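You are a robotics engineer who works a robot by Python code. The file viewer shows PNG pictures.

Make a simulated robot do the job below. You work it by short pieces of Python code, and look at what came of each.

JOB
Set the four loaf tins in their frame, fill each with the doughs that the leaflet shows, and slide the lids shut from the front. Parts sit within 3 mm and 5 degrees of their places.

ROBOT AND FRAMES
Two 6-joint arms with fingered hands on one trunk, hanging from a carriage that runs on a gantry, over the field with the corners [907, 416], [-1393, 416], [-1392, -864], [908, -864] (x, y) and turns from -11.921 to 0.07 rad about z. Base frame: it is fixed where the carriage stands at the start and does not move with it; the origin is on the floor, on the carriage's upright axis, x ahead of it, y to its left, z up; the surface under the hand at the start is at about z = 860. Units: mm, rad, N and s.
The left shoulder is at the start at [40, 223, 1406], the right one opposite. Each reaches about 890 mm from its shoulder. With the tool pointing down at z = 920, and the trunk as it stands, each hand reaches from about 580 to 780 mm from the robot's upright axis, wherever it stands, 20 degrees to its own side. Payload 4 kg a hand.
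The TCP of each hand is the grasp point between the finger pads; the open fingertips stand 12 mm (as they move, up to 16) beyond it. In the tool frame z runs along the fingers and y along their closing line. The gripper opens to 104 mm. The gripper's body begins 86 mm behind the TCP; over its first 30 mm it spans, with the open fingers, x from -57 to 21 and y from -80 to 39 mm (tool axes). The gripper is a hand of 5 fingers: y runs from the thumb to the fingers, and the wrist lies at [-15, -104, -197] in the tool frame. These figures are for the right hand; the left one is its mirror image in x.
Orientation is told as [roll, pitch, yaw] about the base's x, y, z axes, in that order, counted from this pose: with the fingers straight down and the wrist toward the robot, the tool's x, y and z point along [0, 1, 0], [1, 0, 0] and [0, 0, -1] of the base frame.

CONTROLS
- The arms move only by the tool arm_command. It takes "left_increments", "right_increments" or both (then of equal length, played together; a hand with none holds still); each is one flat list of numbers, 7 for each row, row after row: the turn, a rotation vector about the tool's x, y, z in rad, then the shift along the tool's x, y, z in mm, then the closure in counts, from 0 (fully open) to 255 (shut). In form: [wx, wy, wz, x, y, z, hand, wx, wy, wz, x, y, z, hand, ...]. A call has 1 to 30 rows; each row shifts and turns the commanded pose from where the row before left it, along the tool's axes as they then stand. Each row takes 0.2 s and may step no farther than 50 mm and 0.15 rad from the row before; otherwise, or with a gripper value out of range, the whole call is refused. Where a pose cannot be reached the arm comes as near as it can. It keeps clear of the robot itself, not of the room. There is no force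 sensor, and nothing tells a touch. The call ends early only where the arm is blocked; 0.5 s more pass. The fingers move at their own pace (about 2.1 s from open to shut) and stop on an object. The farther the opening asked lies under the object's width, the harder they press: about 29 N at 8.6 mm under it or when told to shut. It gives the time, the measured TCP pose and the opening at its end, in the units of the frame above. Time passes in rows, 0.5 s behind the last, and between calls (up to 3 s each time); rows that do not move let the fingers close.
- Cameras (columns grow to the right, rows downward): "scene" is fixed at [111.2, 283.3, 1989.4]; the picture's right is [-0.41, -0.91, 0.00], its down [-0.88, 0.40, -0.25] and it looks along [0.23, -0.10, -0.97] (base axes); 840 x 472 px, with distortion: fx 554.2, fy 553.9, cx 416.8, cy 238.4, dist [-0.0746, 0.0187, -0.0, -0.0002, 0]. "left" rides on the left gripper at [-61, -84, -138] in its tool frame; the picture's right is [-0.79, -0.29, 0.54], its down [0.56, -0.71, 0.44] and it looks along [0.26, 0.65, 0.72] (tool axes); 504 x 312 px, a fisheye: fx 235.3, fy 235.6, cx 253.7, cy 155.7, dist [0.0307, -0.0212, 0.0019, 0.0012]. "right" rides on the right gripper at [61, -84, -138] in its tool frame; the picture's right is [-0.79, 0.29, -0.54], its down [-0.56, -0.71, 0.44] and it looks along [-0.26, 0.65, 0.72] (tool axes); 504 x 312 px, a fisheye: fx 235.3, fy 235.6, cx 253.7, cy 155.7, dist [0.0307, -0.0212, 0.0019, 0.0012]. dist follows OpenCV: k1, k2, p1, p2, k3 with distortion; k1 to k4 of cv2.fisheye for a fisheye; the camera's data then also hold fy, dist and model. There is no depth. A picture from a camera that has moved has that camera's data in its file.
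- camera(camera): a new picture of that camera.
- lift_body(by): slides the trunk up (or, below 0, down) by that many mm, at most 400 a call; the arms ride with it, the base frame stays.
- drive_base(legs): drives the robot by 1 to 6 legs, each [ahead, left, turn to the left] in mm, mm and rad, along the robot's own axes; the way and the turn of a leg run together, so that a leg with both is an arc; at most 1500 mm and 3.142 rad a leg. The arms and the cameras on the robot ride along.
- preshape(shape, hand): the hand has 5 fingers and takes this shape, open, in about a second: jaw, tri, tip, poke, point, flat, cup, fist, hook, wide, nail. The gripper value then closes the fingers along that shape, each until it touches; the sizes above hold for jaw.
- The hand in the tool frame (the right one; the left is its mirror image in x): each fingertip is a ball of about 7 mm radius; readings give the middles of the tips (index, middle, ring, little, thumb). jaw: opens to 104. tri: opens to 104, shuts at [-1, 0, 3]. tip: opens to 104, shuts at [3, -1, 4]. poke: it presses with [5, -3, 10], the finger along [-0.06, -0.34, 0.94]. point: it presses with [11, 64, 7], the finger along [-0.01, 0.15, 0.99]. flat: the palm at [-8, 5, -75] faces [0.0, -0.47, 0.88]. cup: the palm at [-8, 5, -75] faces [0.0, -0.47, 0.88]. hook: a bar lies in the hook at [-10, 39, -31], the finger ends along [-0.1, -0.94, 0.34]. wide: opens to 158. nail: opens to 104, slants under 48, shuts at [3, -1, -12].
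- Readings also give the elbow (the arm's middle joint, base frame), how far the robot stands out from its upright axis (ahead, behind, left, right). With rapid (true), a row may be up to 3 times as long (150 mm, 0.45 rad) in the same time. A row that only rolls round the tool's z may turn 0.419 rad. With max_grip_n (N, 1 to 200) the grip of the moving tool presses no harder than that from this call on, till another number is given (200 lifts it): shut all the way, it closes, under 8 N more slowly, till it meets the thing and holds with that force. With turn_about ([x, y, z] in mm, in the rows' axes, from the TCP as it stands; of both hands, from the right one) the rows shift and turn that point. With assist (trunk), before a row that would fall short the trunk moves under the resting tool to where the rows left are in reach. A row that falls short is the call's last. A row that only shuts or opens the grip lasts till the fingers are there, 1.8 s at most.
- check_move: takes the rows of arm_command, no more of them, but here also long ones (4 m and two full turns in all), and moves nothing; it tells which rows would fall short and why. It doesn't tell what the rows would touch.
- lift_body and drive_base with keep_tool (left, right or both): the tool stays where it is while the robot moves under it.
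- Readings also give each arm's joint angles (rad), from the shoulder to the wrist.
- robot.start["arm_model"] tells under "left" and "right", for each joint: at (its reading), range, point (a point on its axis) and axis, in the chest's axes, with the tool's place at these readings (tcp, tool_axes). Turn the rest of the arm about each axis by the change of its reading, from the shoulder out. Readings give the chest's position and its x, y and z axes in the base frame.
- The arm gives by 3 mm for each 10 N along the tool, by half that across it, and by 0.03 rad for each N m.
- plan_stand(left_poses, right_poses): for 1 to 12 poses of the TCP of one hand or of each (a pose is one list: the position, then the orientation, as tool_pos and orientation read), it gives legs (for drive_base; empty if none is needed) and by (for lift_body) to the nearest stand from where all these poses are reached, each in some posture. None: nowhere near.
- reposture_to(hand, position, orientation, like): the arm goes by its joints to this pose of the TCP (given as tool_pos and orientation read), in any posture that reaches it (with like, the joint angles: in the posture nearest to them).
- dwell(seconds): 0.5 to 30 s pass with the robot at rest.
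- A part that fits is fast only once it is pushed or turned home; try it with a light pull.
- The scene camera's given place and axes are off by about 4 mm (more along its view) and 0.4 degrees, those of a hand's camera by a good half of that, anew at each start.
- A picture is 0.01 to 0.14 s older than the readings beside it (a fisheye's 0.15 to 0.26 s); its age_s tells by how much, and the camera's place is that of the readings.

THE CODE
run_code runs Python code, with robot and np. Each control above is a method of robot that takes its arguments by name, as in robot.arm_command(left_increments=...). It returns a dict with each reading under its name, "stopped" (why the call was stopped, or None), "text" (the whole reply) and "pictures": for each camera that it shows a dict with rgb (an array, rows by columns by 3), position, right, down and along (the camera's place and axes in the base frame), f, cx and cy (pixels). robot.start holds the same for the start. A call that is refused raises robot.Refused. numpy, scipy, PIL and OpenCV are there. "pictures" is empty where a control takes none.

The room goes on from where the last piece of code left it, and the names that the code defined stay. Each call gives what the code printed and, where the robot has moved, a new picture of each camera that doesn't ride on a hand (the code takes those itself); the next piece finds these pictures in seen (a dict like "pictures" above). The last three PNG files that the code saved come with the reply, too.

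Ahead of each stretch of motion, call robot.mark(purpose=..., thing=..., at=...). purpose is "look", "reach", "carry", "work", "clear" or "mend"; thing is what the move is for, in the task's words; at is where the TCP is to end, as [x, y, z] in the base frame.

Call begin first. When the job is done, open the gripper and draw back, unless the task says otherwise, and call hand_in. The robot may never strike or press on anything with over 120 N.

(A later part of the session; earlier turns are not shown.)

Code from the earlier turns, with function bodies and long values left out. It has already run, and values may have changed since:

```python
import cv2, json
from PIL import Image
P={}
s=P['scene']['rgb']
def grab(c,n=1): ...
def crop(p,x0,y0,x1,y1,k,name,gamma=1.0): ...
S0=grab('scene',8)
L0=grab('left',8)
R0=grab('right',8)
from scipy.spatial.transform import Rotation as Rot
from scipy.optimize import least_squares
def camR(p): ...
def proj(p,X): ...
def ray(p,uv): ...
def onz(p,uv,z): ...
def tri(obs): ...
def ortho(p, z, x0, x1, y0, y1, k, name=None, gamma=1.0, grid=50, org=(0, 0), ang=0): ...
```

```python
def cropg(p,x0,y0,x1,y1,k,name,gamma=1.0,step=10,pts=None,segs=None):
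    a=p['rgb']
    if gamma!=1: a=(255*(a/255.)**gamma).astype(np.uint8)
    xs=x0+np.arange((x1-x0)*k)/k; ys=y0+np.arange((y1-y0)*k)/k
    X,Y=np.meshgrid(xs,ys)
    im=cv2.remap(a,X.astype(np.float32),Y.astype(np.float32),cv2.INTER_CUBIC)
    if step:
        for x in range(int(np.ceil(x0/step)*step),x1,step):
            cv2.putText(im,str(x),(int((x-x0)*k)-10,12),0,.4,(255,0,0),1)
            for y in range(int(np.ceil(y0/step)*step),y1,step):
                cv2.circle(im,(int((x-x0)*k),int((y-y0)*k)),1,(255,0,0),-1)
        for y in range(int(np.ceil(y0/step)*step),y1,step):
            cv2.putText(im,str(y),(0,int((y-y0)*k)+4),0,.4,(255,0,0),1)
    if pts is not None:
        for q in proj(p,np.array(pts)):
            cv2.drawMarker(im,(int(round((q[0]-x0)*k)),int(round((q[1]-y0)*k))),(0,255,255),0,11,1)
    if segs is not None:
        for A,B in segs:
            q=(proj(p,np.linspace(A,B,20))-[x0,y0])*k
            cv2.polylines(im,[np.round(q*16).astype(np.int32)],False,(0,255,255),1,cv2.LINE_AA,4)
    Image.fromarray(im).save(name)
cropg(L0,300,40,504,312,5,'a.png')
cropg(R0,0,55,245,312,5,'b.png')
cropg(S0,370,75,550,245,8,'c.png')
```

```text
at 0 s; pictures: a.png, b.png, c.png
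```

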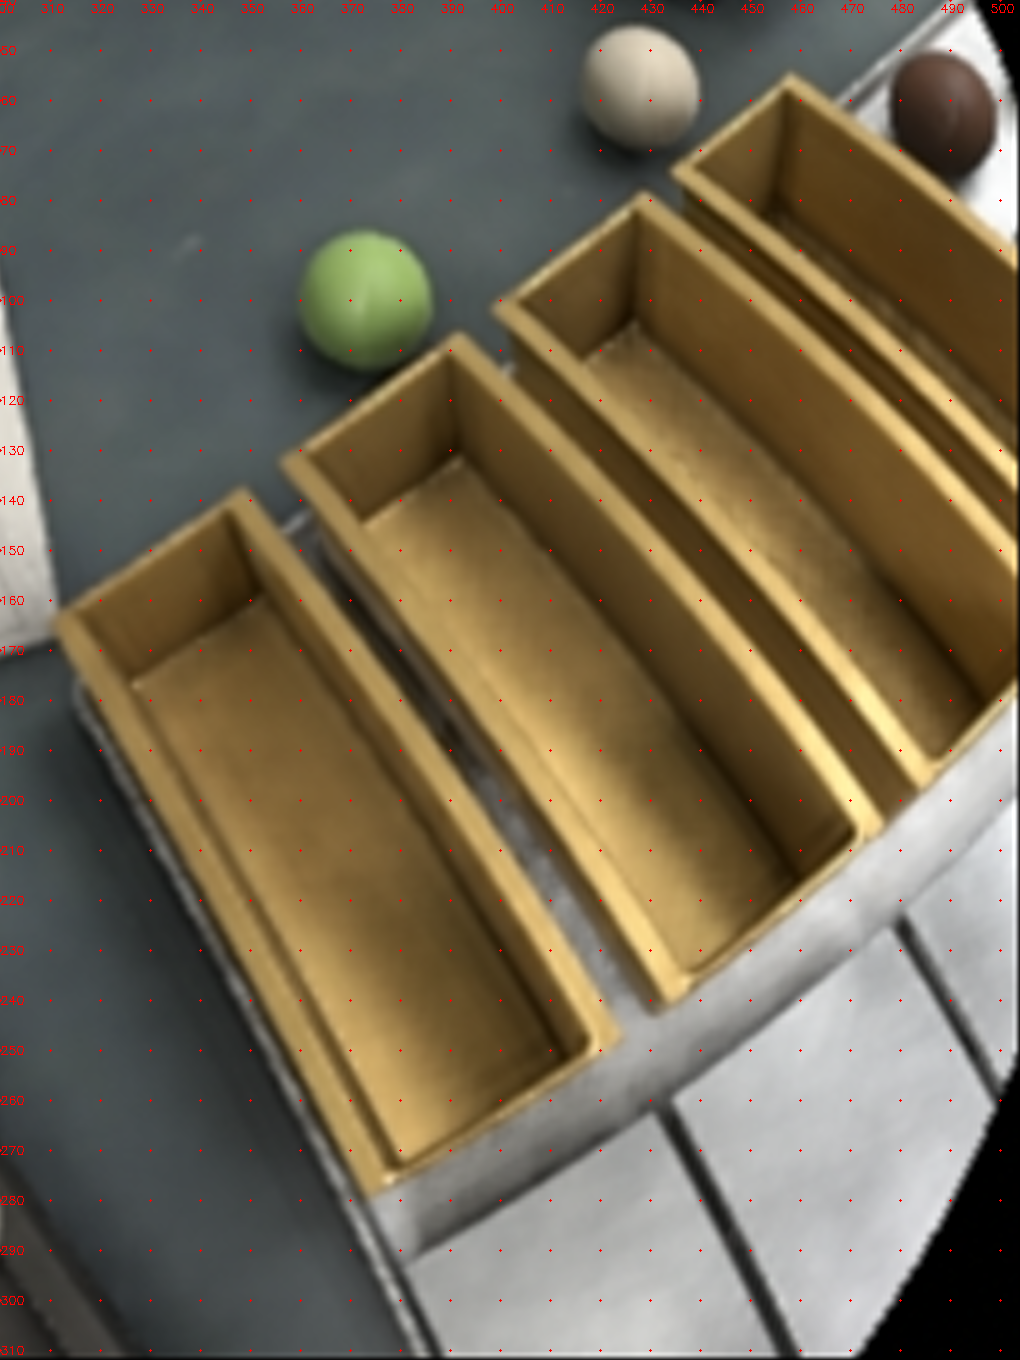

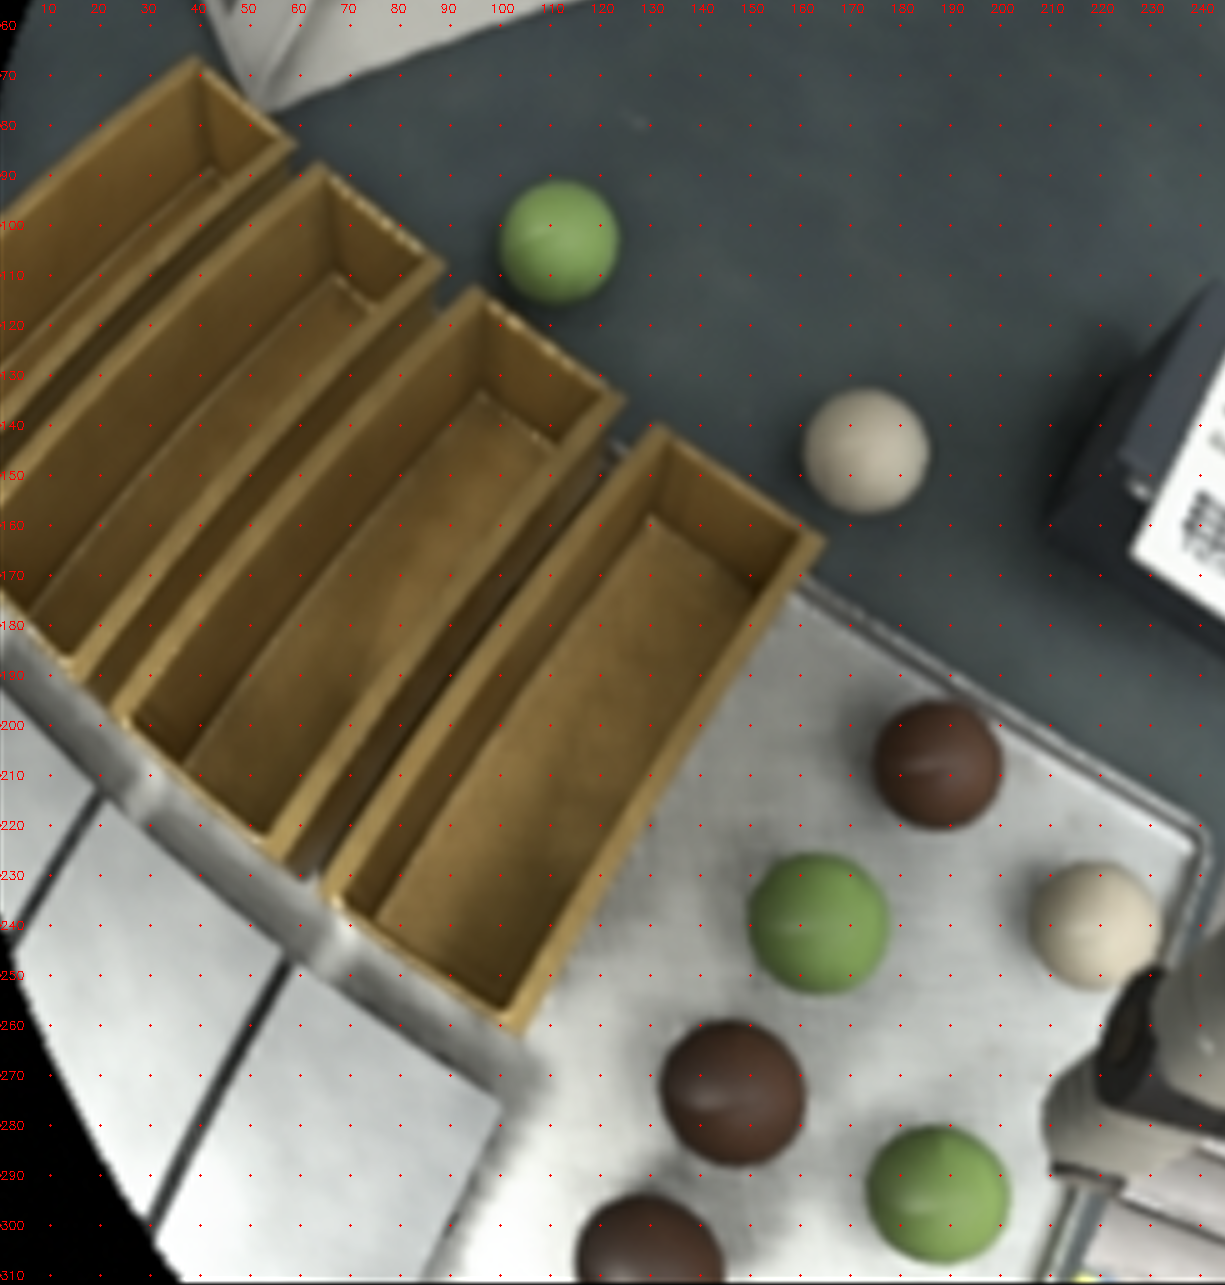

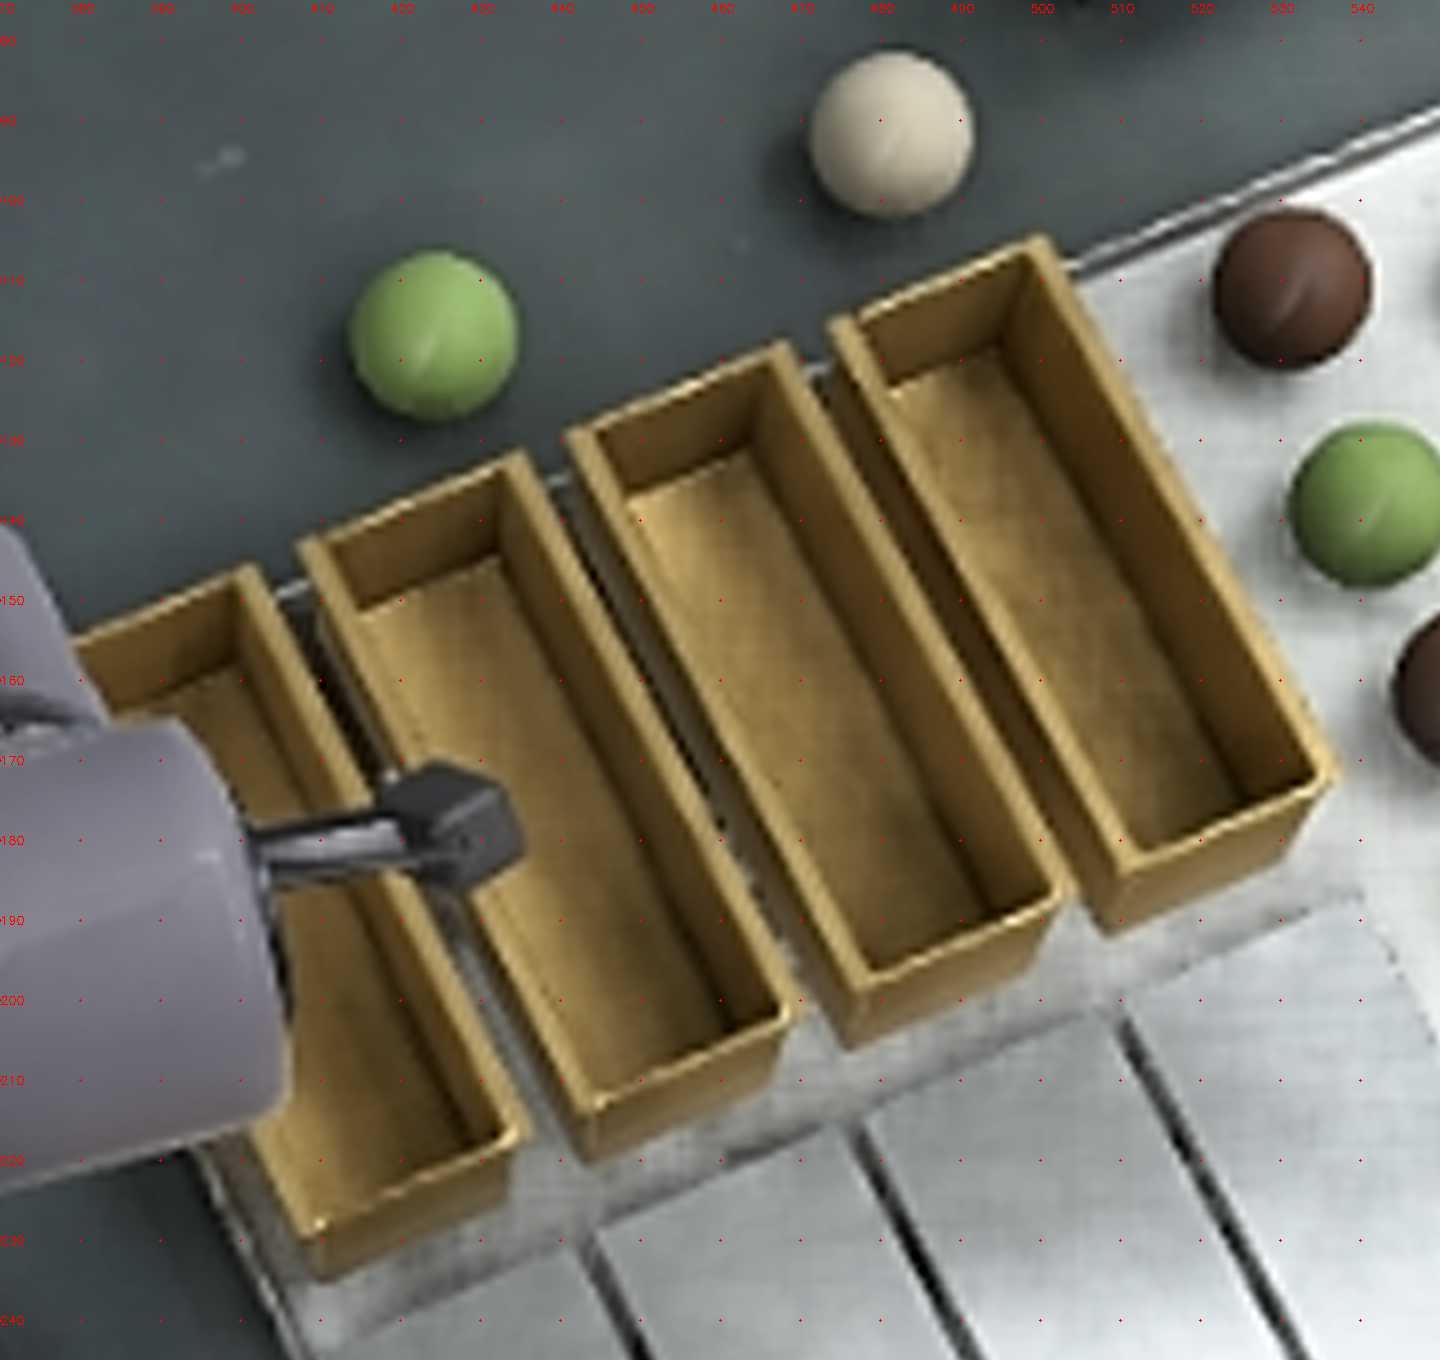

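```python
PICS={'S0':('scene',S0),'L0':('left',L0),'R0':('right',R0)}
OBS={'L0':dict(ABL=(310.6,164.4),ABR=(349,137.2),AFR=(424.6,247),AFL=(374,279.6),BBL=(355.8,132.2),BBR=(392.2,106.2),BFR=(476.8,205.2),BFL=(432.2,242.6),CBL=(398.4,101.8),CBR=(429,78),CFL=(484.4,198),DBL=(434.2,74.2),DBR=(458.4,54.4),g1=(373.2,100.2),w1=(428,57.6),b1=(488.6,63.2)),
'R0':dict(ABL=(38.8,66.2),ABR=(59.6,84),BBL=(63.6,87.2),BBR=(89.4,107.8),BFR=(15.4,191.4),CBL=(94.8,112),CBR=(125.4,134.8),CFL=(21.8,197.8),CFR=(56.6,227.8),DBL=(131.4,139.4),DBR=(165.6,163.2),DFL=(63.6,233.6),DFR=(104.2,262.6),g1=(112,103.4),w1=(173.2,145.2),b1=(187.6,207.8),g2=(163.8,239.6),b2=(146.6,273.6),g3=(187.6,293.8),w2=(219,240)),
'S0':dict(ABR=(401.4,145.4),AFR=(436.3,216.6),AFL=(407.2,229.8),BBL=(407.1,142.9),BBR=(435.1,131.1),BFR=(470.6,201.4),BFL=(442.2,214.6),CBL=(440.9,128.9),CBR=(468.3,117.4),CFR=(504.6,186.5),CFL=(476.6,199.3),DBL=(473.6,115.1),DBR=(500.5,104),DFR=(537.8,171.5),DFL=(510.1,184.1),g1=(424.4,117),w1=(481.5,91.8),b1=(531.6,111.1),g2=(541.3,138.1),b2=(554.6,161.0),g3=(582.2,149.0),w2=(564.6,107.3))}
def corr(p,c):
    q=dict(p); R=camR(p); R2=Rot.from_rotvec(c[:3]).as_matrix()@R
    q['right'],q['down'],q['along']=R2; q['position']=p['position']+R.T@c[3:6]
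    return q
CAMS=['scene','left','right']
SIG={'scene':np.array([.005]*3+[3,3,6]),'left':np.array([.003]*3+[1.7,1.7,3]),'right':np.array([.003]*3+[1.7,1.7,3])}
def bundle(extra=None,verbose=True):
    names=sorted({n for o in OBS.values() for n in o if sum(n in oo for oo in OBS.values())>1})
    X0=np.array([tri([(PICS[k][1],o[n]) for k,o in OBS.items() if n in o])[0] for n in names])
    hp=[k for k in OBS if PICS[k][0]!='scene']
    def unpack(x):
        C={c:x[6*i:6*i+6] for i,c in enumerate(CAMS)}
        E={k:x[18+6*i:24+6*i] for i,k in enumerate(hp)}
        X=dict(zip(names,x[18+6*len(hp):].reshape(-1,3)))
        return C,E,X
    def f(x):
        C,E,X=unpack(x); r=[C[c]/SIG[c] for c in CAMS]+[E[k]/np.array([.0012]*3+[.4]*3) for k in hp]
        for k,o in OBS.items():
            p=corr(PICS[k][1],C[PICS[k][0]]+E.get(k,0)); ns=[n for n in o if n in X]
            r.append(((proj(p,[X[n] for n in ns])-np.array([o[n] for n in ns]))/.35).ravel())
        if extra: r.append(np.array(extra(X)))
        return np.concatenate(r)
    s=least_squares(f,np.r_[np.zeros(18+6*len(hp)),X0.ravel()],loss='soft_l1',f_scale=2,x_scale='jac')
    C,E,X=unpack(s.x)
    if verbose:
        print('rms',np.sqrt(np.mean(s.fun**2)))
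        for c in C: print(c,C[c][:3]*1000,C[c][3:])
    return C,E,X
def ex(X):
    ks=[k for k in X if k[0] in 'ABCD' and len(k)==3]
    z=np.array([X[k][2] for k in ks]); return list((z-z.mean())/.3)
CC,EE,XX=bundle(ex)
for k in XX: print(k,XX[k])
```

```text
rms 0.47579680594293955
scene [-6.73  -0.898 -1.543] [ 1.835 -3.096 -3.185]
left [1.017 1.667 0.823] [-0.468  0.162  0.757]
right [ 2.862  0.801 -0.152] [-0.717  0.498 -0.56 ]
ABL [569.347 170.963 923.896]
ABR [569.992 105.909 923.869]
AFL [397.142 171.04  923.914]
AFR [397.871 106.235 923.933]
BBL [570.1    93.918 923.987]
BBR [570.015  28.548 923.983]
BFL [396.841  96.076 923.938]
BFR [397.519  29.235 924.012]
CBL [569.864  16.162 923.939]
CBR [570.129 -49.205 924.012]
CFL [397.304  15.758 923.883]
CFR [398.12  -49.603 923.859]
DBL [569.92  -61.494 923.985]
DBR [ 570.15  -126.917  923.974]
DFL [397.925 -61.888 923.901]
DFR [ 397.755 -126.381  923.987]
b1 [ 543.236 -196.91   883.557]
b2 [ 415.837 -186.032  885.772]
g1 [629.932  25.414 879.96 ]
g2 [ 476.175 -186.349  883.178]
g3 [ 416.154 -255.717  884.43 ]
w1 [ 633.434 -117.896  880.463]
w2 [ 521.104 -269.325  884.657]
at 0 s; pictures: none, as the robot has not moved
```

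```python
AM=robot.start['arm_model']
R0T=np.array([[0,1,0],[1,0,0],[0,0,-1.]]).T
def rpy2R(o): return Rot.from_euler('xyz',o).as_matrix()@R0T
def R2rpy(R): return Rot.from_matrix(R@R0T.T).as_euler('xyz')
def fk(hand,q,pts=False):
    m=AM[hand]; R=np.eye(3); t=np.zeros(3); out=[]
    for i in range(7):
        a=np.array(m['axis'][i]); p=np.array(m['point'][i]); out.append(R@p+t)
        if np.linalg.norm(a)<.5: continue
        Ri=Rot.from_rotvec(a/np.linalg.norm(a)*(q[i]-m['at'][i])).as_matrix()
        t=R@(p-Ri@p)+t; R=R@Ri
    T=np.array(m['tool_axes']).T; U,_,Vt=np.linalg.svd(T); T=U@Vt
    if pts: return np.array(out+[R@np.array(m['tcp'])+t])
    return R@np.array(m['tcp'])+t,R@T
IDX=[0,1,3,4,5,6]
def ik(hand,pos,R,base,q0,lim=True):
    # base=(x,y,heading,chest z)
    Rb=Rot.from_euler('z',base[2]).as_matrix()
    pc=Rb.T@(np.array(pos)-[base[0],base[1],base[3]]); Rc=Rb.T@R
    rg=np.array(AM[hand]['range'])[IDX]
    def f(x):
        q=np.zeros(7); q[IDX]=x; p,Rr=fk(hand,q)
        return np.r_[p-pc,200*Rot.from_matrix(Rr@Rc.T).as_rotvec()]
    x0=np.array(q0,float)[IDX]
    if lim: s=least_squares(f,np.clip(x0,rg[:,0]+1e-4,rg[:,1]-1e-4),bounds=(rg[:,0],rg[:,1]),max_nfev=40)
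    else: s=least_squares(f,x0,max_nfev=40)
    q=np.zeros(7); q[IDX]=s.x
    return q,np.linalg.norm(s.fun),np.min(np.minimum(s.x-rg[:,0],rg[:,1]-s.x))
qL=np.array(AM['left']['at']); qR=np.array(AM['right']['at'])
qF=qL+np.array([0,0,0,0,np.pi,-2*qL[5],np.pi])
for base in [(-250,0,0,1406),(-200,0,0,1300),(-250,100,0,1300)]:
    print(base)
    for pos,yaw in [((484,138,915),-90),((484,-94,915),-90),((370,540,915),-78),((420,310,915),-78),((484,138,915),90),((370,540,915),102),((230,-190,885),0),((633,-118,885),0),((230,-190,885),-45),((320,530,885),12),((470,320,885),12),((220,140,880),0),((220,-90,880),0),((130,490,935),12),((180,255,935),12)]:
        a=ik('left',pos,rpy2R([0,0,np.radians(yaw)]),base,qL,False); b=ik('left',pos,rpy2R([0,0,np.radians(yaw)]),base,qF,False)
        print(pos,yaw,np.round(a[0][IDX],2),round(a[1]),round(a[2],2),'|',np.round(b[0][IDX],2),round(b[1]),round(b[2],2))
```

```text
(-250, 0, 0, 1406)
(484, 138, 915) -90 [ 1.06  0.08  0.05 -2.37  1.   -5.13] 78 -2.13 | [ 1.07 -0.06  0.29  0.61 -1.12 -1.69] 73 0.26
(484, -94, 915) -90 [ 1.04 -0.22  0.06 -2.45  0.75 -4.92] 103 -1.92 | [ 1.05 -0.37  0.26  0.47 -0.86 -1.46] 98 0.03
(370, 540, 915) -78 [ 0.97  0.62  0.02 -2.17  1.21 -5.43] 77 -2.42 | [ 0.97  0.51  0.34  0.86 -1.34 -1.95] 71 0.31
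(420, 310, 915) -78 [ 1.03  0.32  0.03 -2.26  1.14 -5.17] 41 -2.17 | [ 1.03  0.2   0.32  0.75 -1.27 -1.71] 35 0.28
(484, 138, 915) 90 [ 1.05 -0.16  0.31 -3.83  1.26 -1.3 ] 70 -0.97 | [ 1.05 -0.3   0.04 -0.81 -1.14  2.15] 76 0.0
(370, 540, 915) 102 [ 1.01  0.4   0.26 -3.59  1.18 -1.55] 20 -0.73 | [ 1.    0.24  0.08 -0.58 -1.08  1.85] 24 0.04
(230, -190, 885) 0 [ 0.16 -0.75  1.15 -4.13  0.81 -2.75] 0 -1.27 | [ 0.22 -0.81  0.71 -1.42 -0.73  0.96] 0 -0.41
(633, -118, 885) 0 [ 1.   -0.3   0.27 -3.72  0.36 -2.52] 183 -0.86 | [ 0.99 -0.38 -0.01 -1.37 -0.24  1.45] 189 -0.05
(230, -190, 885) -45 [ 0.24 -0.56  1.11 -3.28  0.89 -3.86] 0 -0.86 | [-1.67 -2.47  0.85 -1.56 -0.02 -1.71] 0 -2.06
(320, 530, 885) 12 [ 0.42  0.65  0.77 -2.31  0.71 -3.52] 0 -0.52 | [ 0.39  0.47  1.06  0.45 -0.85 -0.02] 0 0.88
(470, 320, 885) 12 [ 0.96  0.23  0.15 -2.95  0.47 -3.22] 7 -0.22 | [ 0.96  0.04  0.15 -0.19 -0.47  0.33] 7 0.12
(220, 140, 880) 0 [-0.04 -0.02  1.76 -3.16  1.07 -3.15] 0 -0.29 | [-0.04 -0.39  1.68 -0.36 -0.99 -0.05] 0 0.01
(220, -90, 880) 0 [-0.02 -0.64  1.5  -3.81  0.84 -3.09] 0 -0.95 | [ 0.01 -0.79  1.16 -1.12 -0.69  0.47] 0 -0.39
(130, 490, 935) 12 [-0.48  1.25  1.7  -2.36  0.56 -2.52] 0 0.49 | [-0.5   0.91  1.94  0.37 -0.77  0.74] 0 0.58
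(180, 255, 935) 12 [-0.13  0.37  2.02 -2.99  1.26 -2.76] 0 -0.13 | [-0.13 -0.15  2.   -0.25 -1.23  0.14] 0 0.25
(-200, 0, 0, 1300)
(484, 138, 915) -90 [ 1.2   0.1   0.06 -2.44  1.31 -5.  ] 20 -2.0 | [ 1.2  -0.05  0.3   0.62 -1.43 -1.58] 15 0.26
(484, -94, 915) -90 [ 1.18 -0.23  0.07 -2.53  1.04 -4.74] 43 -1.74 | [ 1.19 -0.39  0.26  0.48 -1.14 -1.33] 38 0.01
(370, 540, 915) -78 [ 1.12  0.71  0.03 -2.29  1.53 -5.35] 28 -2.35 | [ 1.1   0.59  0.35  0.85 -1.66 -1.89] 22 0.31
(420, 310, 915) -78 [ 0.9   0.39  0.56 -2.26  1.59 -4.85] 0 -1.85 | [ 0.85  0.26  0.96  0.83 -1.74 -1.38] 0 0.27
(484, 138, 915) 90 [ 1.18 -0.21  0.32 -3.85  1.59 -1.37] 13 -0.98 | [ 1.19 -0.35  0.05 -0.74 -1.47  2.06] 18 0.01
(370, 540, 915) 102 [ 0.73  0.51  1.05 -3.41  1.75 -1.77] 0 -0.55 | [ 0.75  0.29  0.89 -0.43 -1.65  1.54] 0 0.36
(230, -190, 885) 0 [-0.94 -1.7   1.58 -3.79 -0.01 -4.2 ] 6 -1.3 | [-0.97 -1.95  1.6   0.79 -0.06 -2.75] 0 -1.55
(633, -118, 885) 0 [ 1.11 -0.33  0.26 -3.6   0.54 -2.62] 108 -0.74 | [ 1.11 -0.46  0.03 -0.91 -0.42  1.02] 113 -0.06
(230, -190, 885) -45 [-0.07 -0.89  1.64 -3.51  1.13 -4.1 ] 0 -1.1 | [-1.13 -2.23  1.39 -0.87 -0.3  -2.02] 0 -1.82
(320, 530, 885) 12 [ 0.17  0.92  1.31 -2.24  0.93 -3.14] 0 -0.14 | [ 0.14  0.71  1.6   0.56 -1.1   0.25] 0 0.9
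(470, 320, 885) 12 [ 0.61  0.31  1.16 -2.94  1.14 -3.05] 0 -0.07 | [ 0.6   0.06  1.19 -0.07 -1.16  0.2 ] 0 0.46
(220, 140, 880) 0 [-0.12 -0.03  2.19 -3.16  1.43 -3.16] 0 -0.3 | [-0.12 -0.63  2.09 -0.46 -1.26 -0.31] 0 -0.23
(220, -90, 880) 0 [-0.45 -1.15  1.92 -3.86  0.69 -3.66] 0 -1.0 | [-0.39 -1.29  1.57 -1.3  -0.54  0.  ] 0 -0.89
(130, 490, 935) 12 [-0.68  1.85  2.07 -2.57  0.79 -1.66] 58 0.29 | [-0.7   1.26  2.24  0.21 -1.08  1.22] 60 0.27
(180, 255, 935) 12 [-0.11  0.61  2.37 -2.82  1.58 -2.55] 0 0.04 | [-0.11 -0.26  2.38 -0.31 -1.59 -0.02] 0 0.14
(-250, 100, 0, 1300)
(484, 138, 915) -90 [ 1.21 -0.05  0.06 -2.46  1.1  -4.91] 56 -1.9 | [ 1.21 -0.2   0.28  0.56 -1.22 -1.49] 51 0.21
(484, -94, 915) -90 [ 1.17 -0.35  0.08 -2.53  0.79 -4.7 ] 102 -1.7 | [ 1.18 -0.5   0.25  0.41 -0.89 -1.27] 98 -0.1
(370, 540, 915) -78 [ 1.15  0.56  0.04 -2.31  1.47 -5.21] 18 -2.21 | [ 1.15  0.43  0.34  0.8  -1.6  -1.76] 13 0.3
(420, 310, 915) -78 [ 1.19  0.21  0.05 -2.39  1.32 -4.92] 1 -1.92 | [ 1.05  0.07  0.59  0.67 -1.54 -1.4 ] 0 0.47
(484, 138, 915) 90 [ 1.19 -0.31  0.32 -3.84  1.47 -1.28] 66 -0.98 | [ 1.19 -0.45  0.05 -0.76 -1.34  2.15] 72 -0.05
(370, 540, 915) 102 [ 0.85  0.29  0.94 -3.61  1.78 -1.69] 0 -0.75 | [ 0.88  0.1   0.68 -0.58 -1.65  1.68] 0 0.36
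(230, -190, 885) 0 [ 0.38 -0.95  0.95 -4.34  1.   -2.55] 0 -1.48 | [ 0.5  -0.97  0.44 -1.44 -0.97  1.13] 0 -0.57
(633, -118, 885) 0 [ 1.1  -0.41  0.27 -3.72  0.46 -2.48] 183 -0.86 | [ 1.1  -0.51 -0.   -1.17 -0.33  1.3 ] 189 -0.11
(230, -190, 885) -45 [ 0.37 -0.8   1.06 -3.57  0.99 -3.66] 0 -0.7 | [-1.42 -2.14  1.01 -3.37 -0.01  0.47] 5 -1.74
(320, 530, 885) 12 [ 0.32  0.67  1.41 -2.57  1.12 -3.02] 0 -0.02 | [ 0.31  0.38  1.58  0.25 -1.26  0.21] 0 0.75
(470, 320, 885) 12 [ 0.77  0.09  0.93 -3.18  1.07 -2.97] 0 -0.32 | [ 0.78 -0.13  0.86 -0.29 -1.02  0.34] 0 0.28
(220, 140, 880) 0 [-0.03 -0.45  2.   -3.5   1.28 -3.33] 0 -0.64 | [-0.02 -0.83  1.78 -0.73 -1.05 -0.18] 0 -0.43
(220, -90, 880) 0 [-0.03 -1.01  1.5  -4.2   0.86 -3.06] 0 -1.34 | [ 0.03 -1.06  1.08 -1.45 -0.8   0.61] 0 -0.65
(130, 490, 935) 12 [-0.4   1.49  2.16 -2.47  0.91 -2.03] 0 0.35 | [-0.42  0.87  2.36  0.31 -1.25  0.83] 0 0.15
(180, 255, 935) 12 [-0.02 -0.08  2.31 -3.33  1.64 -3.04] 0 -0.47 | [-0.02 -0.71  2.13 -0.68 -1.33 -0.16] 0 -0.31
at 0 s; pictures: none, as the robot has not moved
```

```python
cropg(S0,540,15,680,125,10,'a.png',0.7)
cropg(R0,195,80,400,312,5,'b.png',0.6,pts=[np.array(robot.start['right_tool_pos'])+rpy2R(robot.start['right_orientation'])@np.array(t) for t in robot.start['right_fingertips']])
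cropg(S0,430,225,600,335,10,'c.png',1.3)
```

```text
at 0 s; pictures: a.png, b.png, c.png
```

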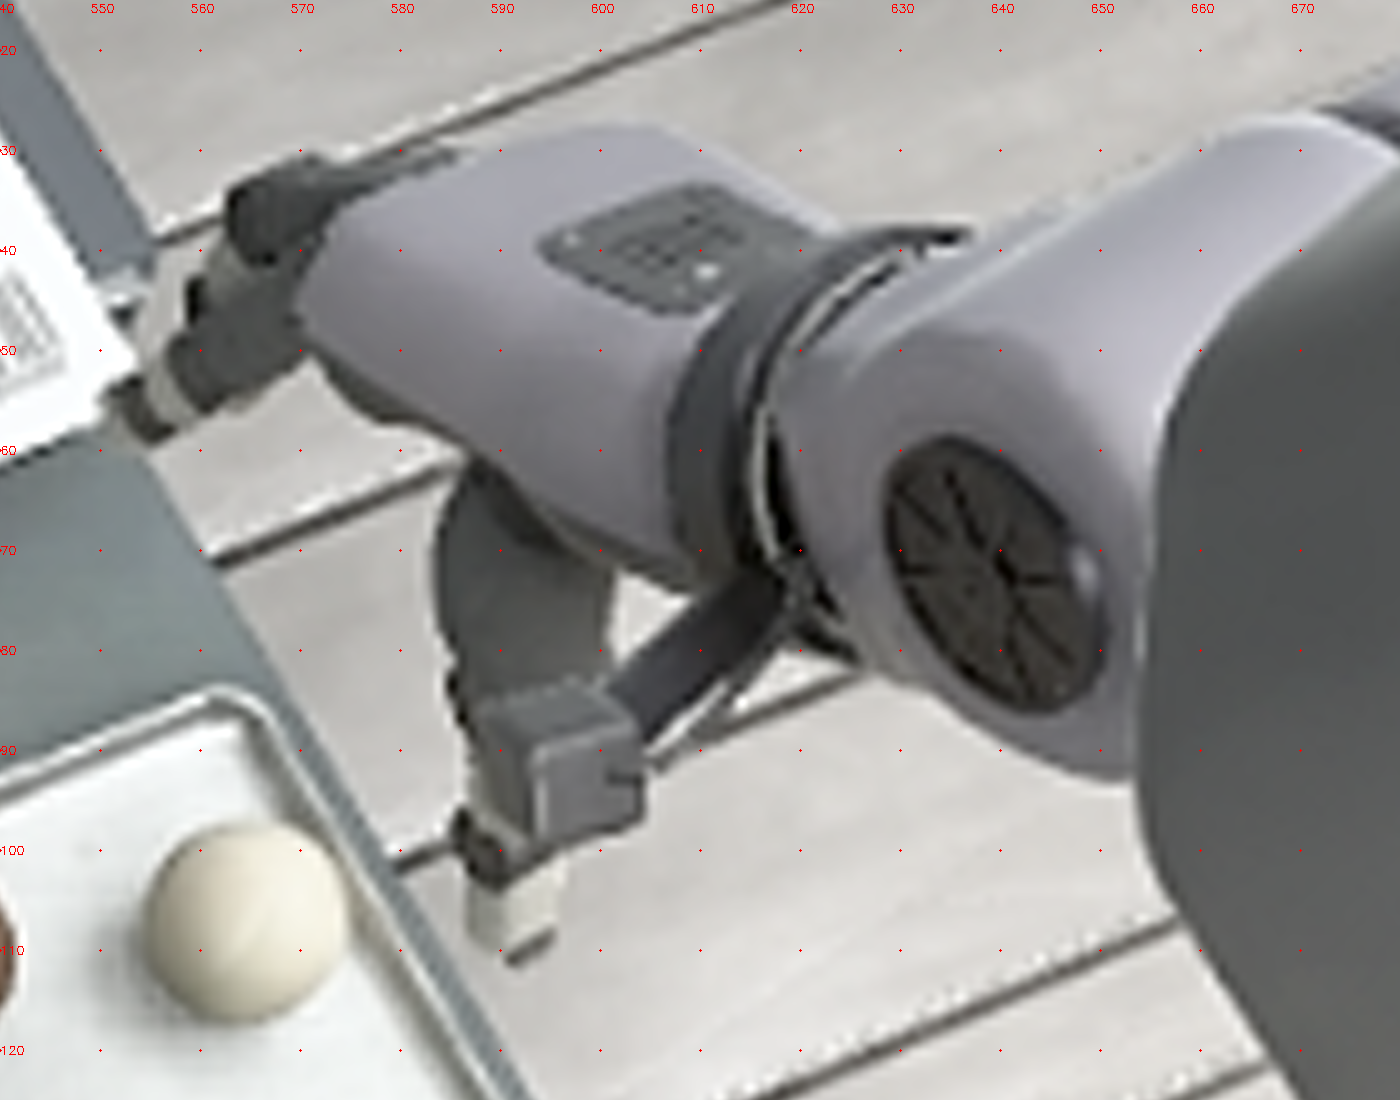

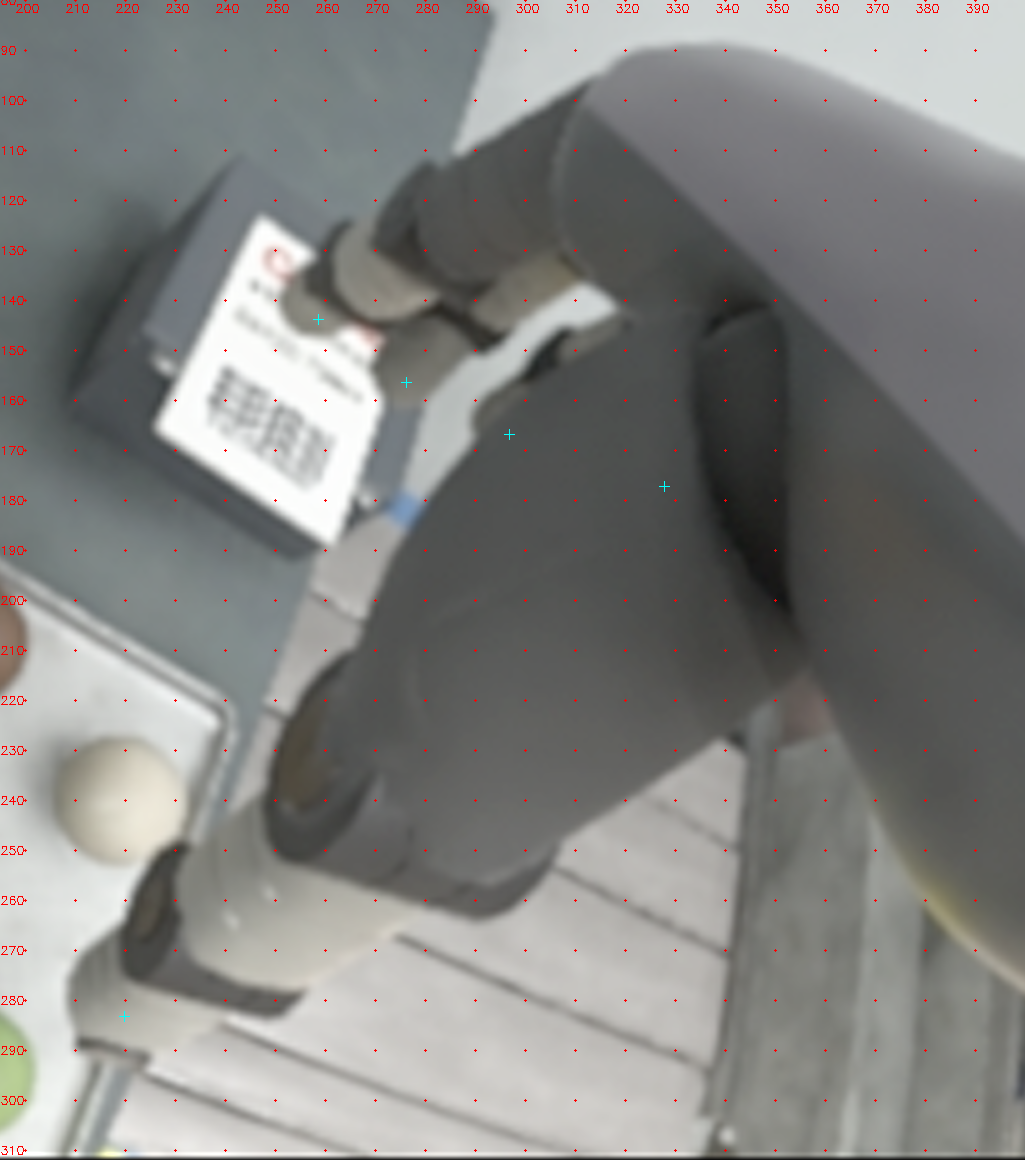

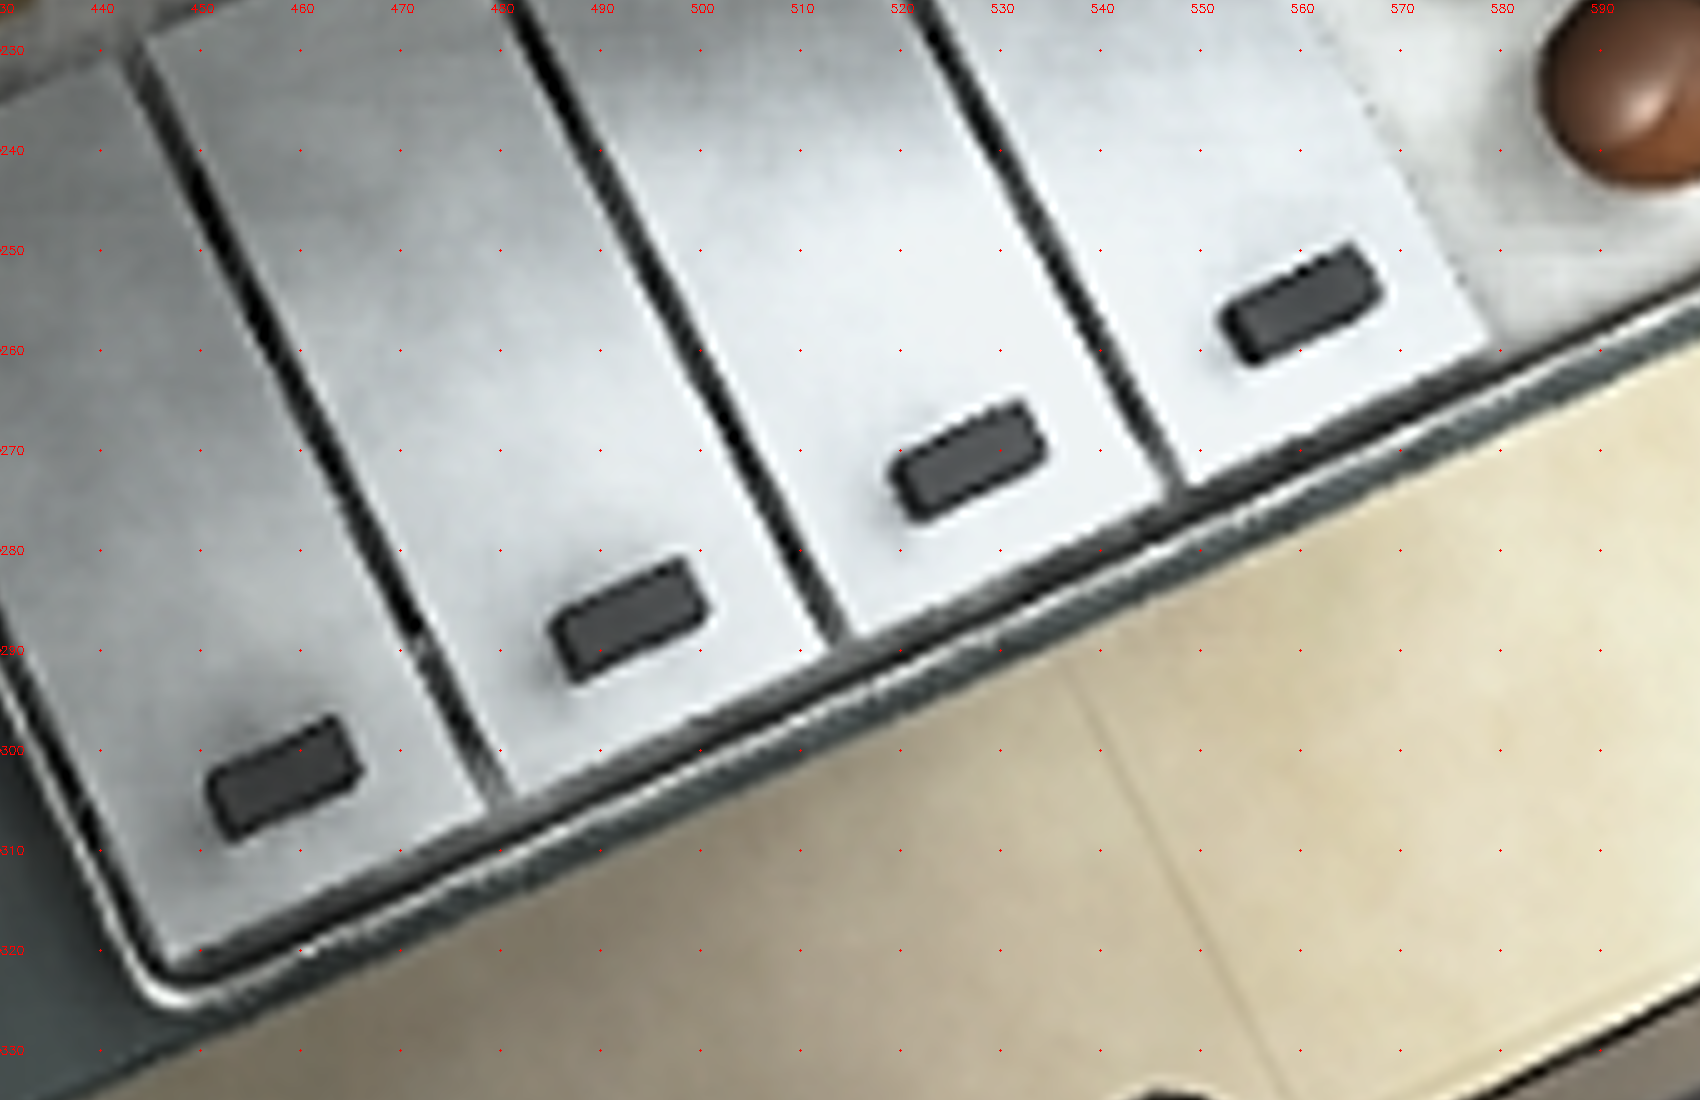

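```python
def skew(a): return np.array([[0,-a[2],a[1]],[a[2],0,-a[0]],[-a[1],a[0],0]])
KM={}
for h in ['left','right']:
    m=AM[h]; ax=[np.array(m['axis'][i])/np.linalg.norm(m['axis'][i]) for i in IDX]
    T=np.array(m['tool_axes']).T; U,_,Vt=np.linalg.svd(T)
    KM[h]=dict(ax=ax,K=[skew(a) for a in ax],K2=[skew(a)@skew(a) for a in ax],p=[np.array(m['point'][i]) for i in IDX],at=np.array(m['at'])[IDX],tcp=np.array(m['tcp']),T=U@Vt,rg=np.array(m['range'])[IDX])
def fkj(h,q):
    k=KM[h]; R=np.eye(3); t=np.zeros(3); A=[];Pp=[]
    for i in range(6):
        A.append(R@k['ax'][i]); Pp.append(R@k['p'][i]+t); d=q[i]-k['at'][i]
        Ri=np.eye(3)+np.sin(d)*k['K'][i]+(1-np.cos(d))*k['K2'][i]
        t=R@(k['p'][i]-Ri@k['p'][i])+t; R=R@Ri
    p=R@k['tcp']+t; A=np.array(A); Pp=np.array(Pp)
    return p,R@k['T'],np.vstack([np.cross(A,p-Pp).T,200*A.T]),Pp
def Rz(a): return np.array([[np.cos(a),-np.sin(a),0],[np.sin(a),np.cos(a),0],[0,0,1]])
def ikf(h,pos,R,base,q0):
    Rb=Rz(base[2]); o=np.array([base[0],base[1],base[3]]); pc=Rb.T@(np.array(pos)-o); Rc=Rb.T@R; q=np.array(q0,float)
    for it in range(40):
        p,Rr,J,Pp=fkj(h,q); e=np.r_[pc-p,200*cv2.Rodrigues(Rc@Rr.T)[0].ravel()]
        if np.linalg.norm(e)<.05: break
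        dq=np.linalg.solve(J.T@J+25*np.eye(6),J.T@e); q=q+dq*min(1,.4/np.abs(dq).max())
    rg=KM[h]['rg']; mg=min(np.min(np.minimum(q-rg[:,0],rg[:,1]-q)),abs(q[4])-.15,q[2]-.3)
    if np.linalg.norm(e)>1: mg=-1-np.linalg.norm(e)/100
    return q,mg,Pp@Rb.T+o
def ori(yaw,pitch=0,roll=0):
    return Rz(np.radians(yaw))@Rot.from_euler('xy',np.radians([roll,pitch])).as_matrix()@R0T
print([onz(S0,uv,860) for uv in [(79,54),(207,440),(655,232)]], tri([(S0,(351,26.5)),(L0,(222,-1))]))
qf=np.array([.5,.2,1.2,0,-1.1,0])
G={'tins':[((470,165,905),-90),((470,-67,905),-90),((470,-67,990),-90),((355,570,905),-78),((405,335,905),-78),((355,570,990),-78)],
'balls':[((235,-190,885),-30),((235,-260,885),-30),((521,-269,885),-30),((543,-197,885),-30),((633,-118,885),-20),((630,25,885),-10),((315,530,890),12),((420,555,890),12),((470,320,890),12),((365,298,890),12),((315,530,980),12)],
'lids':[((220,140,880),0),((220,-95,880),0),((135,498,935),12),((185,263,935),12),((305,535,935),12),((355,300,935),12)]}
import itertools,time
t0=time.time(); res=[]
for b in itertools.product([-300,-220,-140,-60],[-120,-40,40,120],[0,-.3,-.6],[1260,1330,1406]):
    res.append((b,[min(ikf('left',p,ori(y),b,qf)[1] for p,y in G[g]) for g in G]))
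print(time.time()-t0)
for i,g in enumerate(G):
    print(g); [print('  ',b,np.round(m,2)) for b,m in sorted(res,key=lambda r:-r[1][i])[:6]]
print('all'); [print('  ',b,np.round(m,2)) for b,m in sorted(res,key=lambda r:-min(r[1]))[:8]]
```

```text
[array([1128.657,  708.565,  860.   ]), array([177.26 , 704.596, 860.   ]), array([ 180.742, -308.731,  860.   ])] (array([ 729.144,  131.467, 1122.637]), [array([ 1.2, -0.6]), array([-1.2,  1.3])])
39.09861779212952
tins
   (-140, 40, -0.3, 1406) [ 0.22 -4.57 -2.27]
   (-220, 40, -0.3, 1260) [ 0.2  -3.82 -4.09]
   (-140, -40, -0.3, 1260) [ 0.02 -5.52 -6.32]
   (-60, -40, 0, 1330) [-0.08 -3.15 -4.38]
   (-140, 40, 0, 1260) [-0.09 -2.09 -3.21]
   (-60, -40, 0, 1260) [-0.11 -3.29 -3.88]
balls
   (-60, -120, 0, 1406) [-2.63 -1.18 -2.69]
   (-140, -120, 0, 1330) [-2.64 -1.55 -4.52]
   (-220, -40, -0.6, 1406) [-3.49 -1.76 -2.61]
   (-140, -40, -0.3, 1406) [-2.02 -1.78 -2.3 ]
   (-140, -120, -0.3, 1406) [-3.24 -1.8  -2.05]
   (-140, -120, 0, 1406) [-2.84 -1.81 -1.89]
lids
   (-300, 120, -0.3, 1406) [-2.36 -3.41 -0.21]
   (-300, -40, 0, 1406) [-3.3  -3.54 -0.27]
   (-300, -120, 0, 1330) [-3.68 -3.05 -0.28]
   (-220, -120, 0, 1406) [-3.4  -2.58 -0.31]
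   (-300, 40, 0, 1406) [-2.9  -3.83 -0.33]
   (-300, 120, 0, 1406) [-3.26 -4.37 -0.33]
all
   (-140, -40, 0, 1406) [-2.06 -2.11 -1.42]
   (-60, 40, 0, 1406) [-0.17 -1.98 -2.3 ]
   (-140, -40, -0.3, 1406) [-2.02 -1.78 -2.3 ]
   (-140, 40, 0, 1406) [-1.4  -2.55 -1.25]
   (-60, -40, 0, 1406) [-1.47 -2.55 -2.35]
   (-60, -40, -0.3, 1406) [-1.02 -2.58 -2.45]
   (-60, 120, 0, 1260) [-0.35 -2.37 -2.59]
   (-60, 120, 0, 1330) [-0.31 -2.62 -1.95]
at 0 s; pictures: none, as the robot has not moved
```

```python
def bfk(h,Q):
    k=KM[h]; n=len(Q); R=np.tile(np.eye(3),(n,1,1)); t=np.zeros((n,3)); A=np.zeros((n,6,3)); Pp=np.zeros((n,6,3))
    for i in range(6):
        A[:,i]=R@k['ax'][i]; Pp[:,i]=R@k['p'][i]+t; d=(Q[:,i]-k['at'][i])[:,None,None]
        Ri=np.eye(3)+np.sin(d)*k['K'][i]+(1-np.cos(d))*k['K2'][i]
        t=np.einsum('nij,nj->ni',R,k['p'][i]-Ri@k['p'][i])+t; R=R@Ri
    p=R@k['tcp']+t
    return p,R@k['T'],np.concatenate([np.cross(A,p[:,None]-Pp),200*A],2).transpose(0,2,1),Pp
def bik(h,pos,R,B,q0,n=30):
    B=np.array(B,float).reshape(-1,4); Rb=Rot.from_rotvec(B[:,2:3]*[0,0,1]).as_matrix(); o=B[:,[0,1,3]]
    pc=np.einsum('nji,nj->ni',Rb,np.array(pos)-o); Rc=Rb.transpose(0,2,1)@R; Q=np.tile(q0,(len(B),1)).astype(float); rg=KM[h]['rg']
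    for it in range(n):
        p,Rr,J,Pp=bfk(h,Q); e=np.c_[pc-p,200*Rot.from_matrix(Rc@Rr.transpose(0,2,1)).as_rotvec()]
        en=np.linalg.norm(e,axis=1); Jt=J.transpose(0,2,1)
        dq=np.linalg.solve(Jt@J+(20+en*60)[:,None,None]*np.eye(6),Jt@e[...,None])[...,0]
        Q=Q+dq*np.minimum(1,.4/np.maximum(1e-9,np.abs(dq).max(1)))[:,None]; Q[:,2]=np.maximum(Q[:,2],.15)
    mg=np.minimum(np.minimum(Q-rg[:,0],rg[:,1]-Q).min(1),np.minimum(np.abs(Q[:,4])-.15,Q[:,2]-.35))
    mg=np.where(en>1,np.minimum(mg,-.2)-en/200,mg)
    return Q,mg
B=np.array(list(itertools.product(np.arange(-440,41,60),np.arange(-160,281,55),[0,-.25,-.5,-.75],[1220,1280,1340,1406])))
t0=time.time()
M={}
for g in ['tins','lids']:
    M[g]=np.array([bik('left',p,ori(y),B,qf)[1] for p,y in G[g]]).T
M['balls']=np.array([np.max([bik('left',p,ori(yy,pp),B,qf)[1] for yy,pp in ([(y,0)] if y==12 else [(-40,0),(-30,-25)])],0) for p,y in G['balls']]).T
print(time.time()-t0)
for g in M:
    print(g)
    for i in np.argsort(-M[g].min(1))[:8]: print('  ',B[i],np.round(M[g][i],2))
print('tins+balls')
mm=np.minimum(M['tins'].min(1),M['balls'].min(1))
for i in np.argsort(-mm)[:5]: print('  ',B[i],np.round(M['tins'][i],2),np.round(M['balls'][i],2))
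```

```text
13.290096759796143
tins
   [-140.      5.     -0.25 1340.  ] [0.29 0.23 0.21 0.4  0.6  0.47]
   [-260.    60.    -0.5 1280. ] [0.36 0.18 0.41 0.24 0.69 0.48]
   [-200.     60.     -0.25 1280.  ] [0.27 0.16 0.18 0.35 0.37 0.3 ]
   [ -80.      5.     -0.25 1406.  ] [0.4  0.18 0.15 0.52 0.78 0.55]
   [-200.     60.     -0.25 1220.  ] [0.15 0.19 0.18 0.32 0.3  0.22]
   [ -20.    -50.     -0.25 1406.  ] [0.47 0.23 0.14 0.3  0.72 0.23]
   [-140.     60.     -0.25 1406.  ] [0.45 0.17 0.14 0.55 0.6  0.64]
   [-140.      5.     -0.25 1280.  ] [0.19 0.22 0.12 0.45 0.6  0.53]
lids
   [-380.      5.     -0.25 1406.  ] [ 0.36 -0.04  0.47  0.64  0.46  0.64]
   [-440.     60.     -0.25 1340.  ] [ 0.28 -0.05  0.72  0.51  0.43  0.39]
   [-380.     60.     -0.25 1406.  ] [ 0.24 -0.08  0.66  0.47  0.68  0.59]
   [-440.    115.     -0.25 1280.  ] [ 0.15 -0.12  0.53  0.34  0.75  0.51]
   [-320.   225.    -0.5 1406. ] [ 0.07 -0.15  0.32  0.17  0.77  0.53]
   [-440.    115.     -0.25 1220.  ] [ 0.13 -0.16  0.43  0.3   0.67  0.51]
   [-320.     60.     -0.25 1406.  ] [ 0.17 -0.18  0.28  0.42  0.75  0.59]
   [-380.    115.     -0.25 1340.  ] [ 0.09 -0.18  0.46  0.29  0.87  0.49]
balls
   [-260.   -160.     -0.25 1220.  ] [-0.17 -0.35  0.16  0.29 -0.29 -0.28  0.51 -0.36  0.74  0.8  -0.26]
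   [-200.   -160.     -0.25 1340.  ] [-0.2  -0.37  0.13  0.27 -0.25 -0.24  0.32 -0.34  0.8   0.73 -0.3 ]
   [-260.   -160.     -0.25 1280.  ] [-0.11 -0.28  0.18  0.3  -0.38 -0.36  0.61 -0.41  0.6   0.91 -0.22]
   [-320.  -105.    -0.5 1220. ] [ 0.17  0.    0.39  0.48 -0.36 -0.31 -0.33 -0.32  0.78 -0.34 -0.42]
   [-260.   -105.     -0.25 1280.  ] [-0.25 -0.37 -0.16  0.21 -0.42 -0.35  0.45 -0.27  0.75  0.8  -0.31]
   [-200.   -105.     -0.25 1406.  ] [-0.22 -0.33 -0.28 -0.06 -0.44 -0.37  0.33 -0.3   0.69  0.75 -0.25]
   [-260.   -105.     -0.25 1220.  ] [-0.32 -0.44  0.09  0.21 -0.33 -0.26 -0.27 -0.22  0.75  0.69 -0.35]
   [-200.   -160.     -0.25 1406.  ] [-0.08 -0.25  0.01  0.16 -0.4  -0.38  0.42 -0.45  0.57  0.65  0.21]
tins+balls
   [-260.    -50.     -0.25 1280.  ] [-0.27 -0.27 -0.22 -0.49  0.32 -0.44] [-0.35 -0.42 -0.34 -0.25 -0.49 -0.36  0.35  0.4   0.84  0.69 -0.36]
   [-260.    -50.     -0.25 1220.  ] [-0.22 -0.23  0.04 -0.45  0.21 -0.42] [-0.42 -0.5  -0.28  0.13 -0.39 -0.27 -0.32  0.58  0.68  0.54 -0.4 ]
   [-200.    -50.     -0.25 1340.  ] [ 0.37  0.37  0.33 -0.41  0.43 -0.33] [-0.44 -0.5  -0.26  0.1  -0.35 -0.22  0.05  0.64  0.9   0.69 -0.48]
   [-200.    -50.     -0.25 1406.  ] [-0.23 -0.24  0.37 -0.49  0.42 -0.39] [-0.31 -0.37 -0.37 -0.3  -0.51 -0.38  0.33  0.3   0.75  0.85 -0.29]
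   [-140.   -105.     -0.25 1406.  ] [ 0.42  0.44  0.28 -0.51  0.55 -0.41] [-0.33 -0.47 -0.01  0.17 -0.21  0.35  0.06  0.37  0.73  0.71 -0.38]
at 0 s; pictures: none, as the robot has not moved
```

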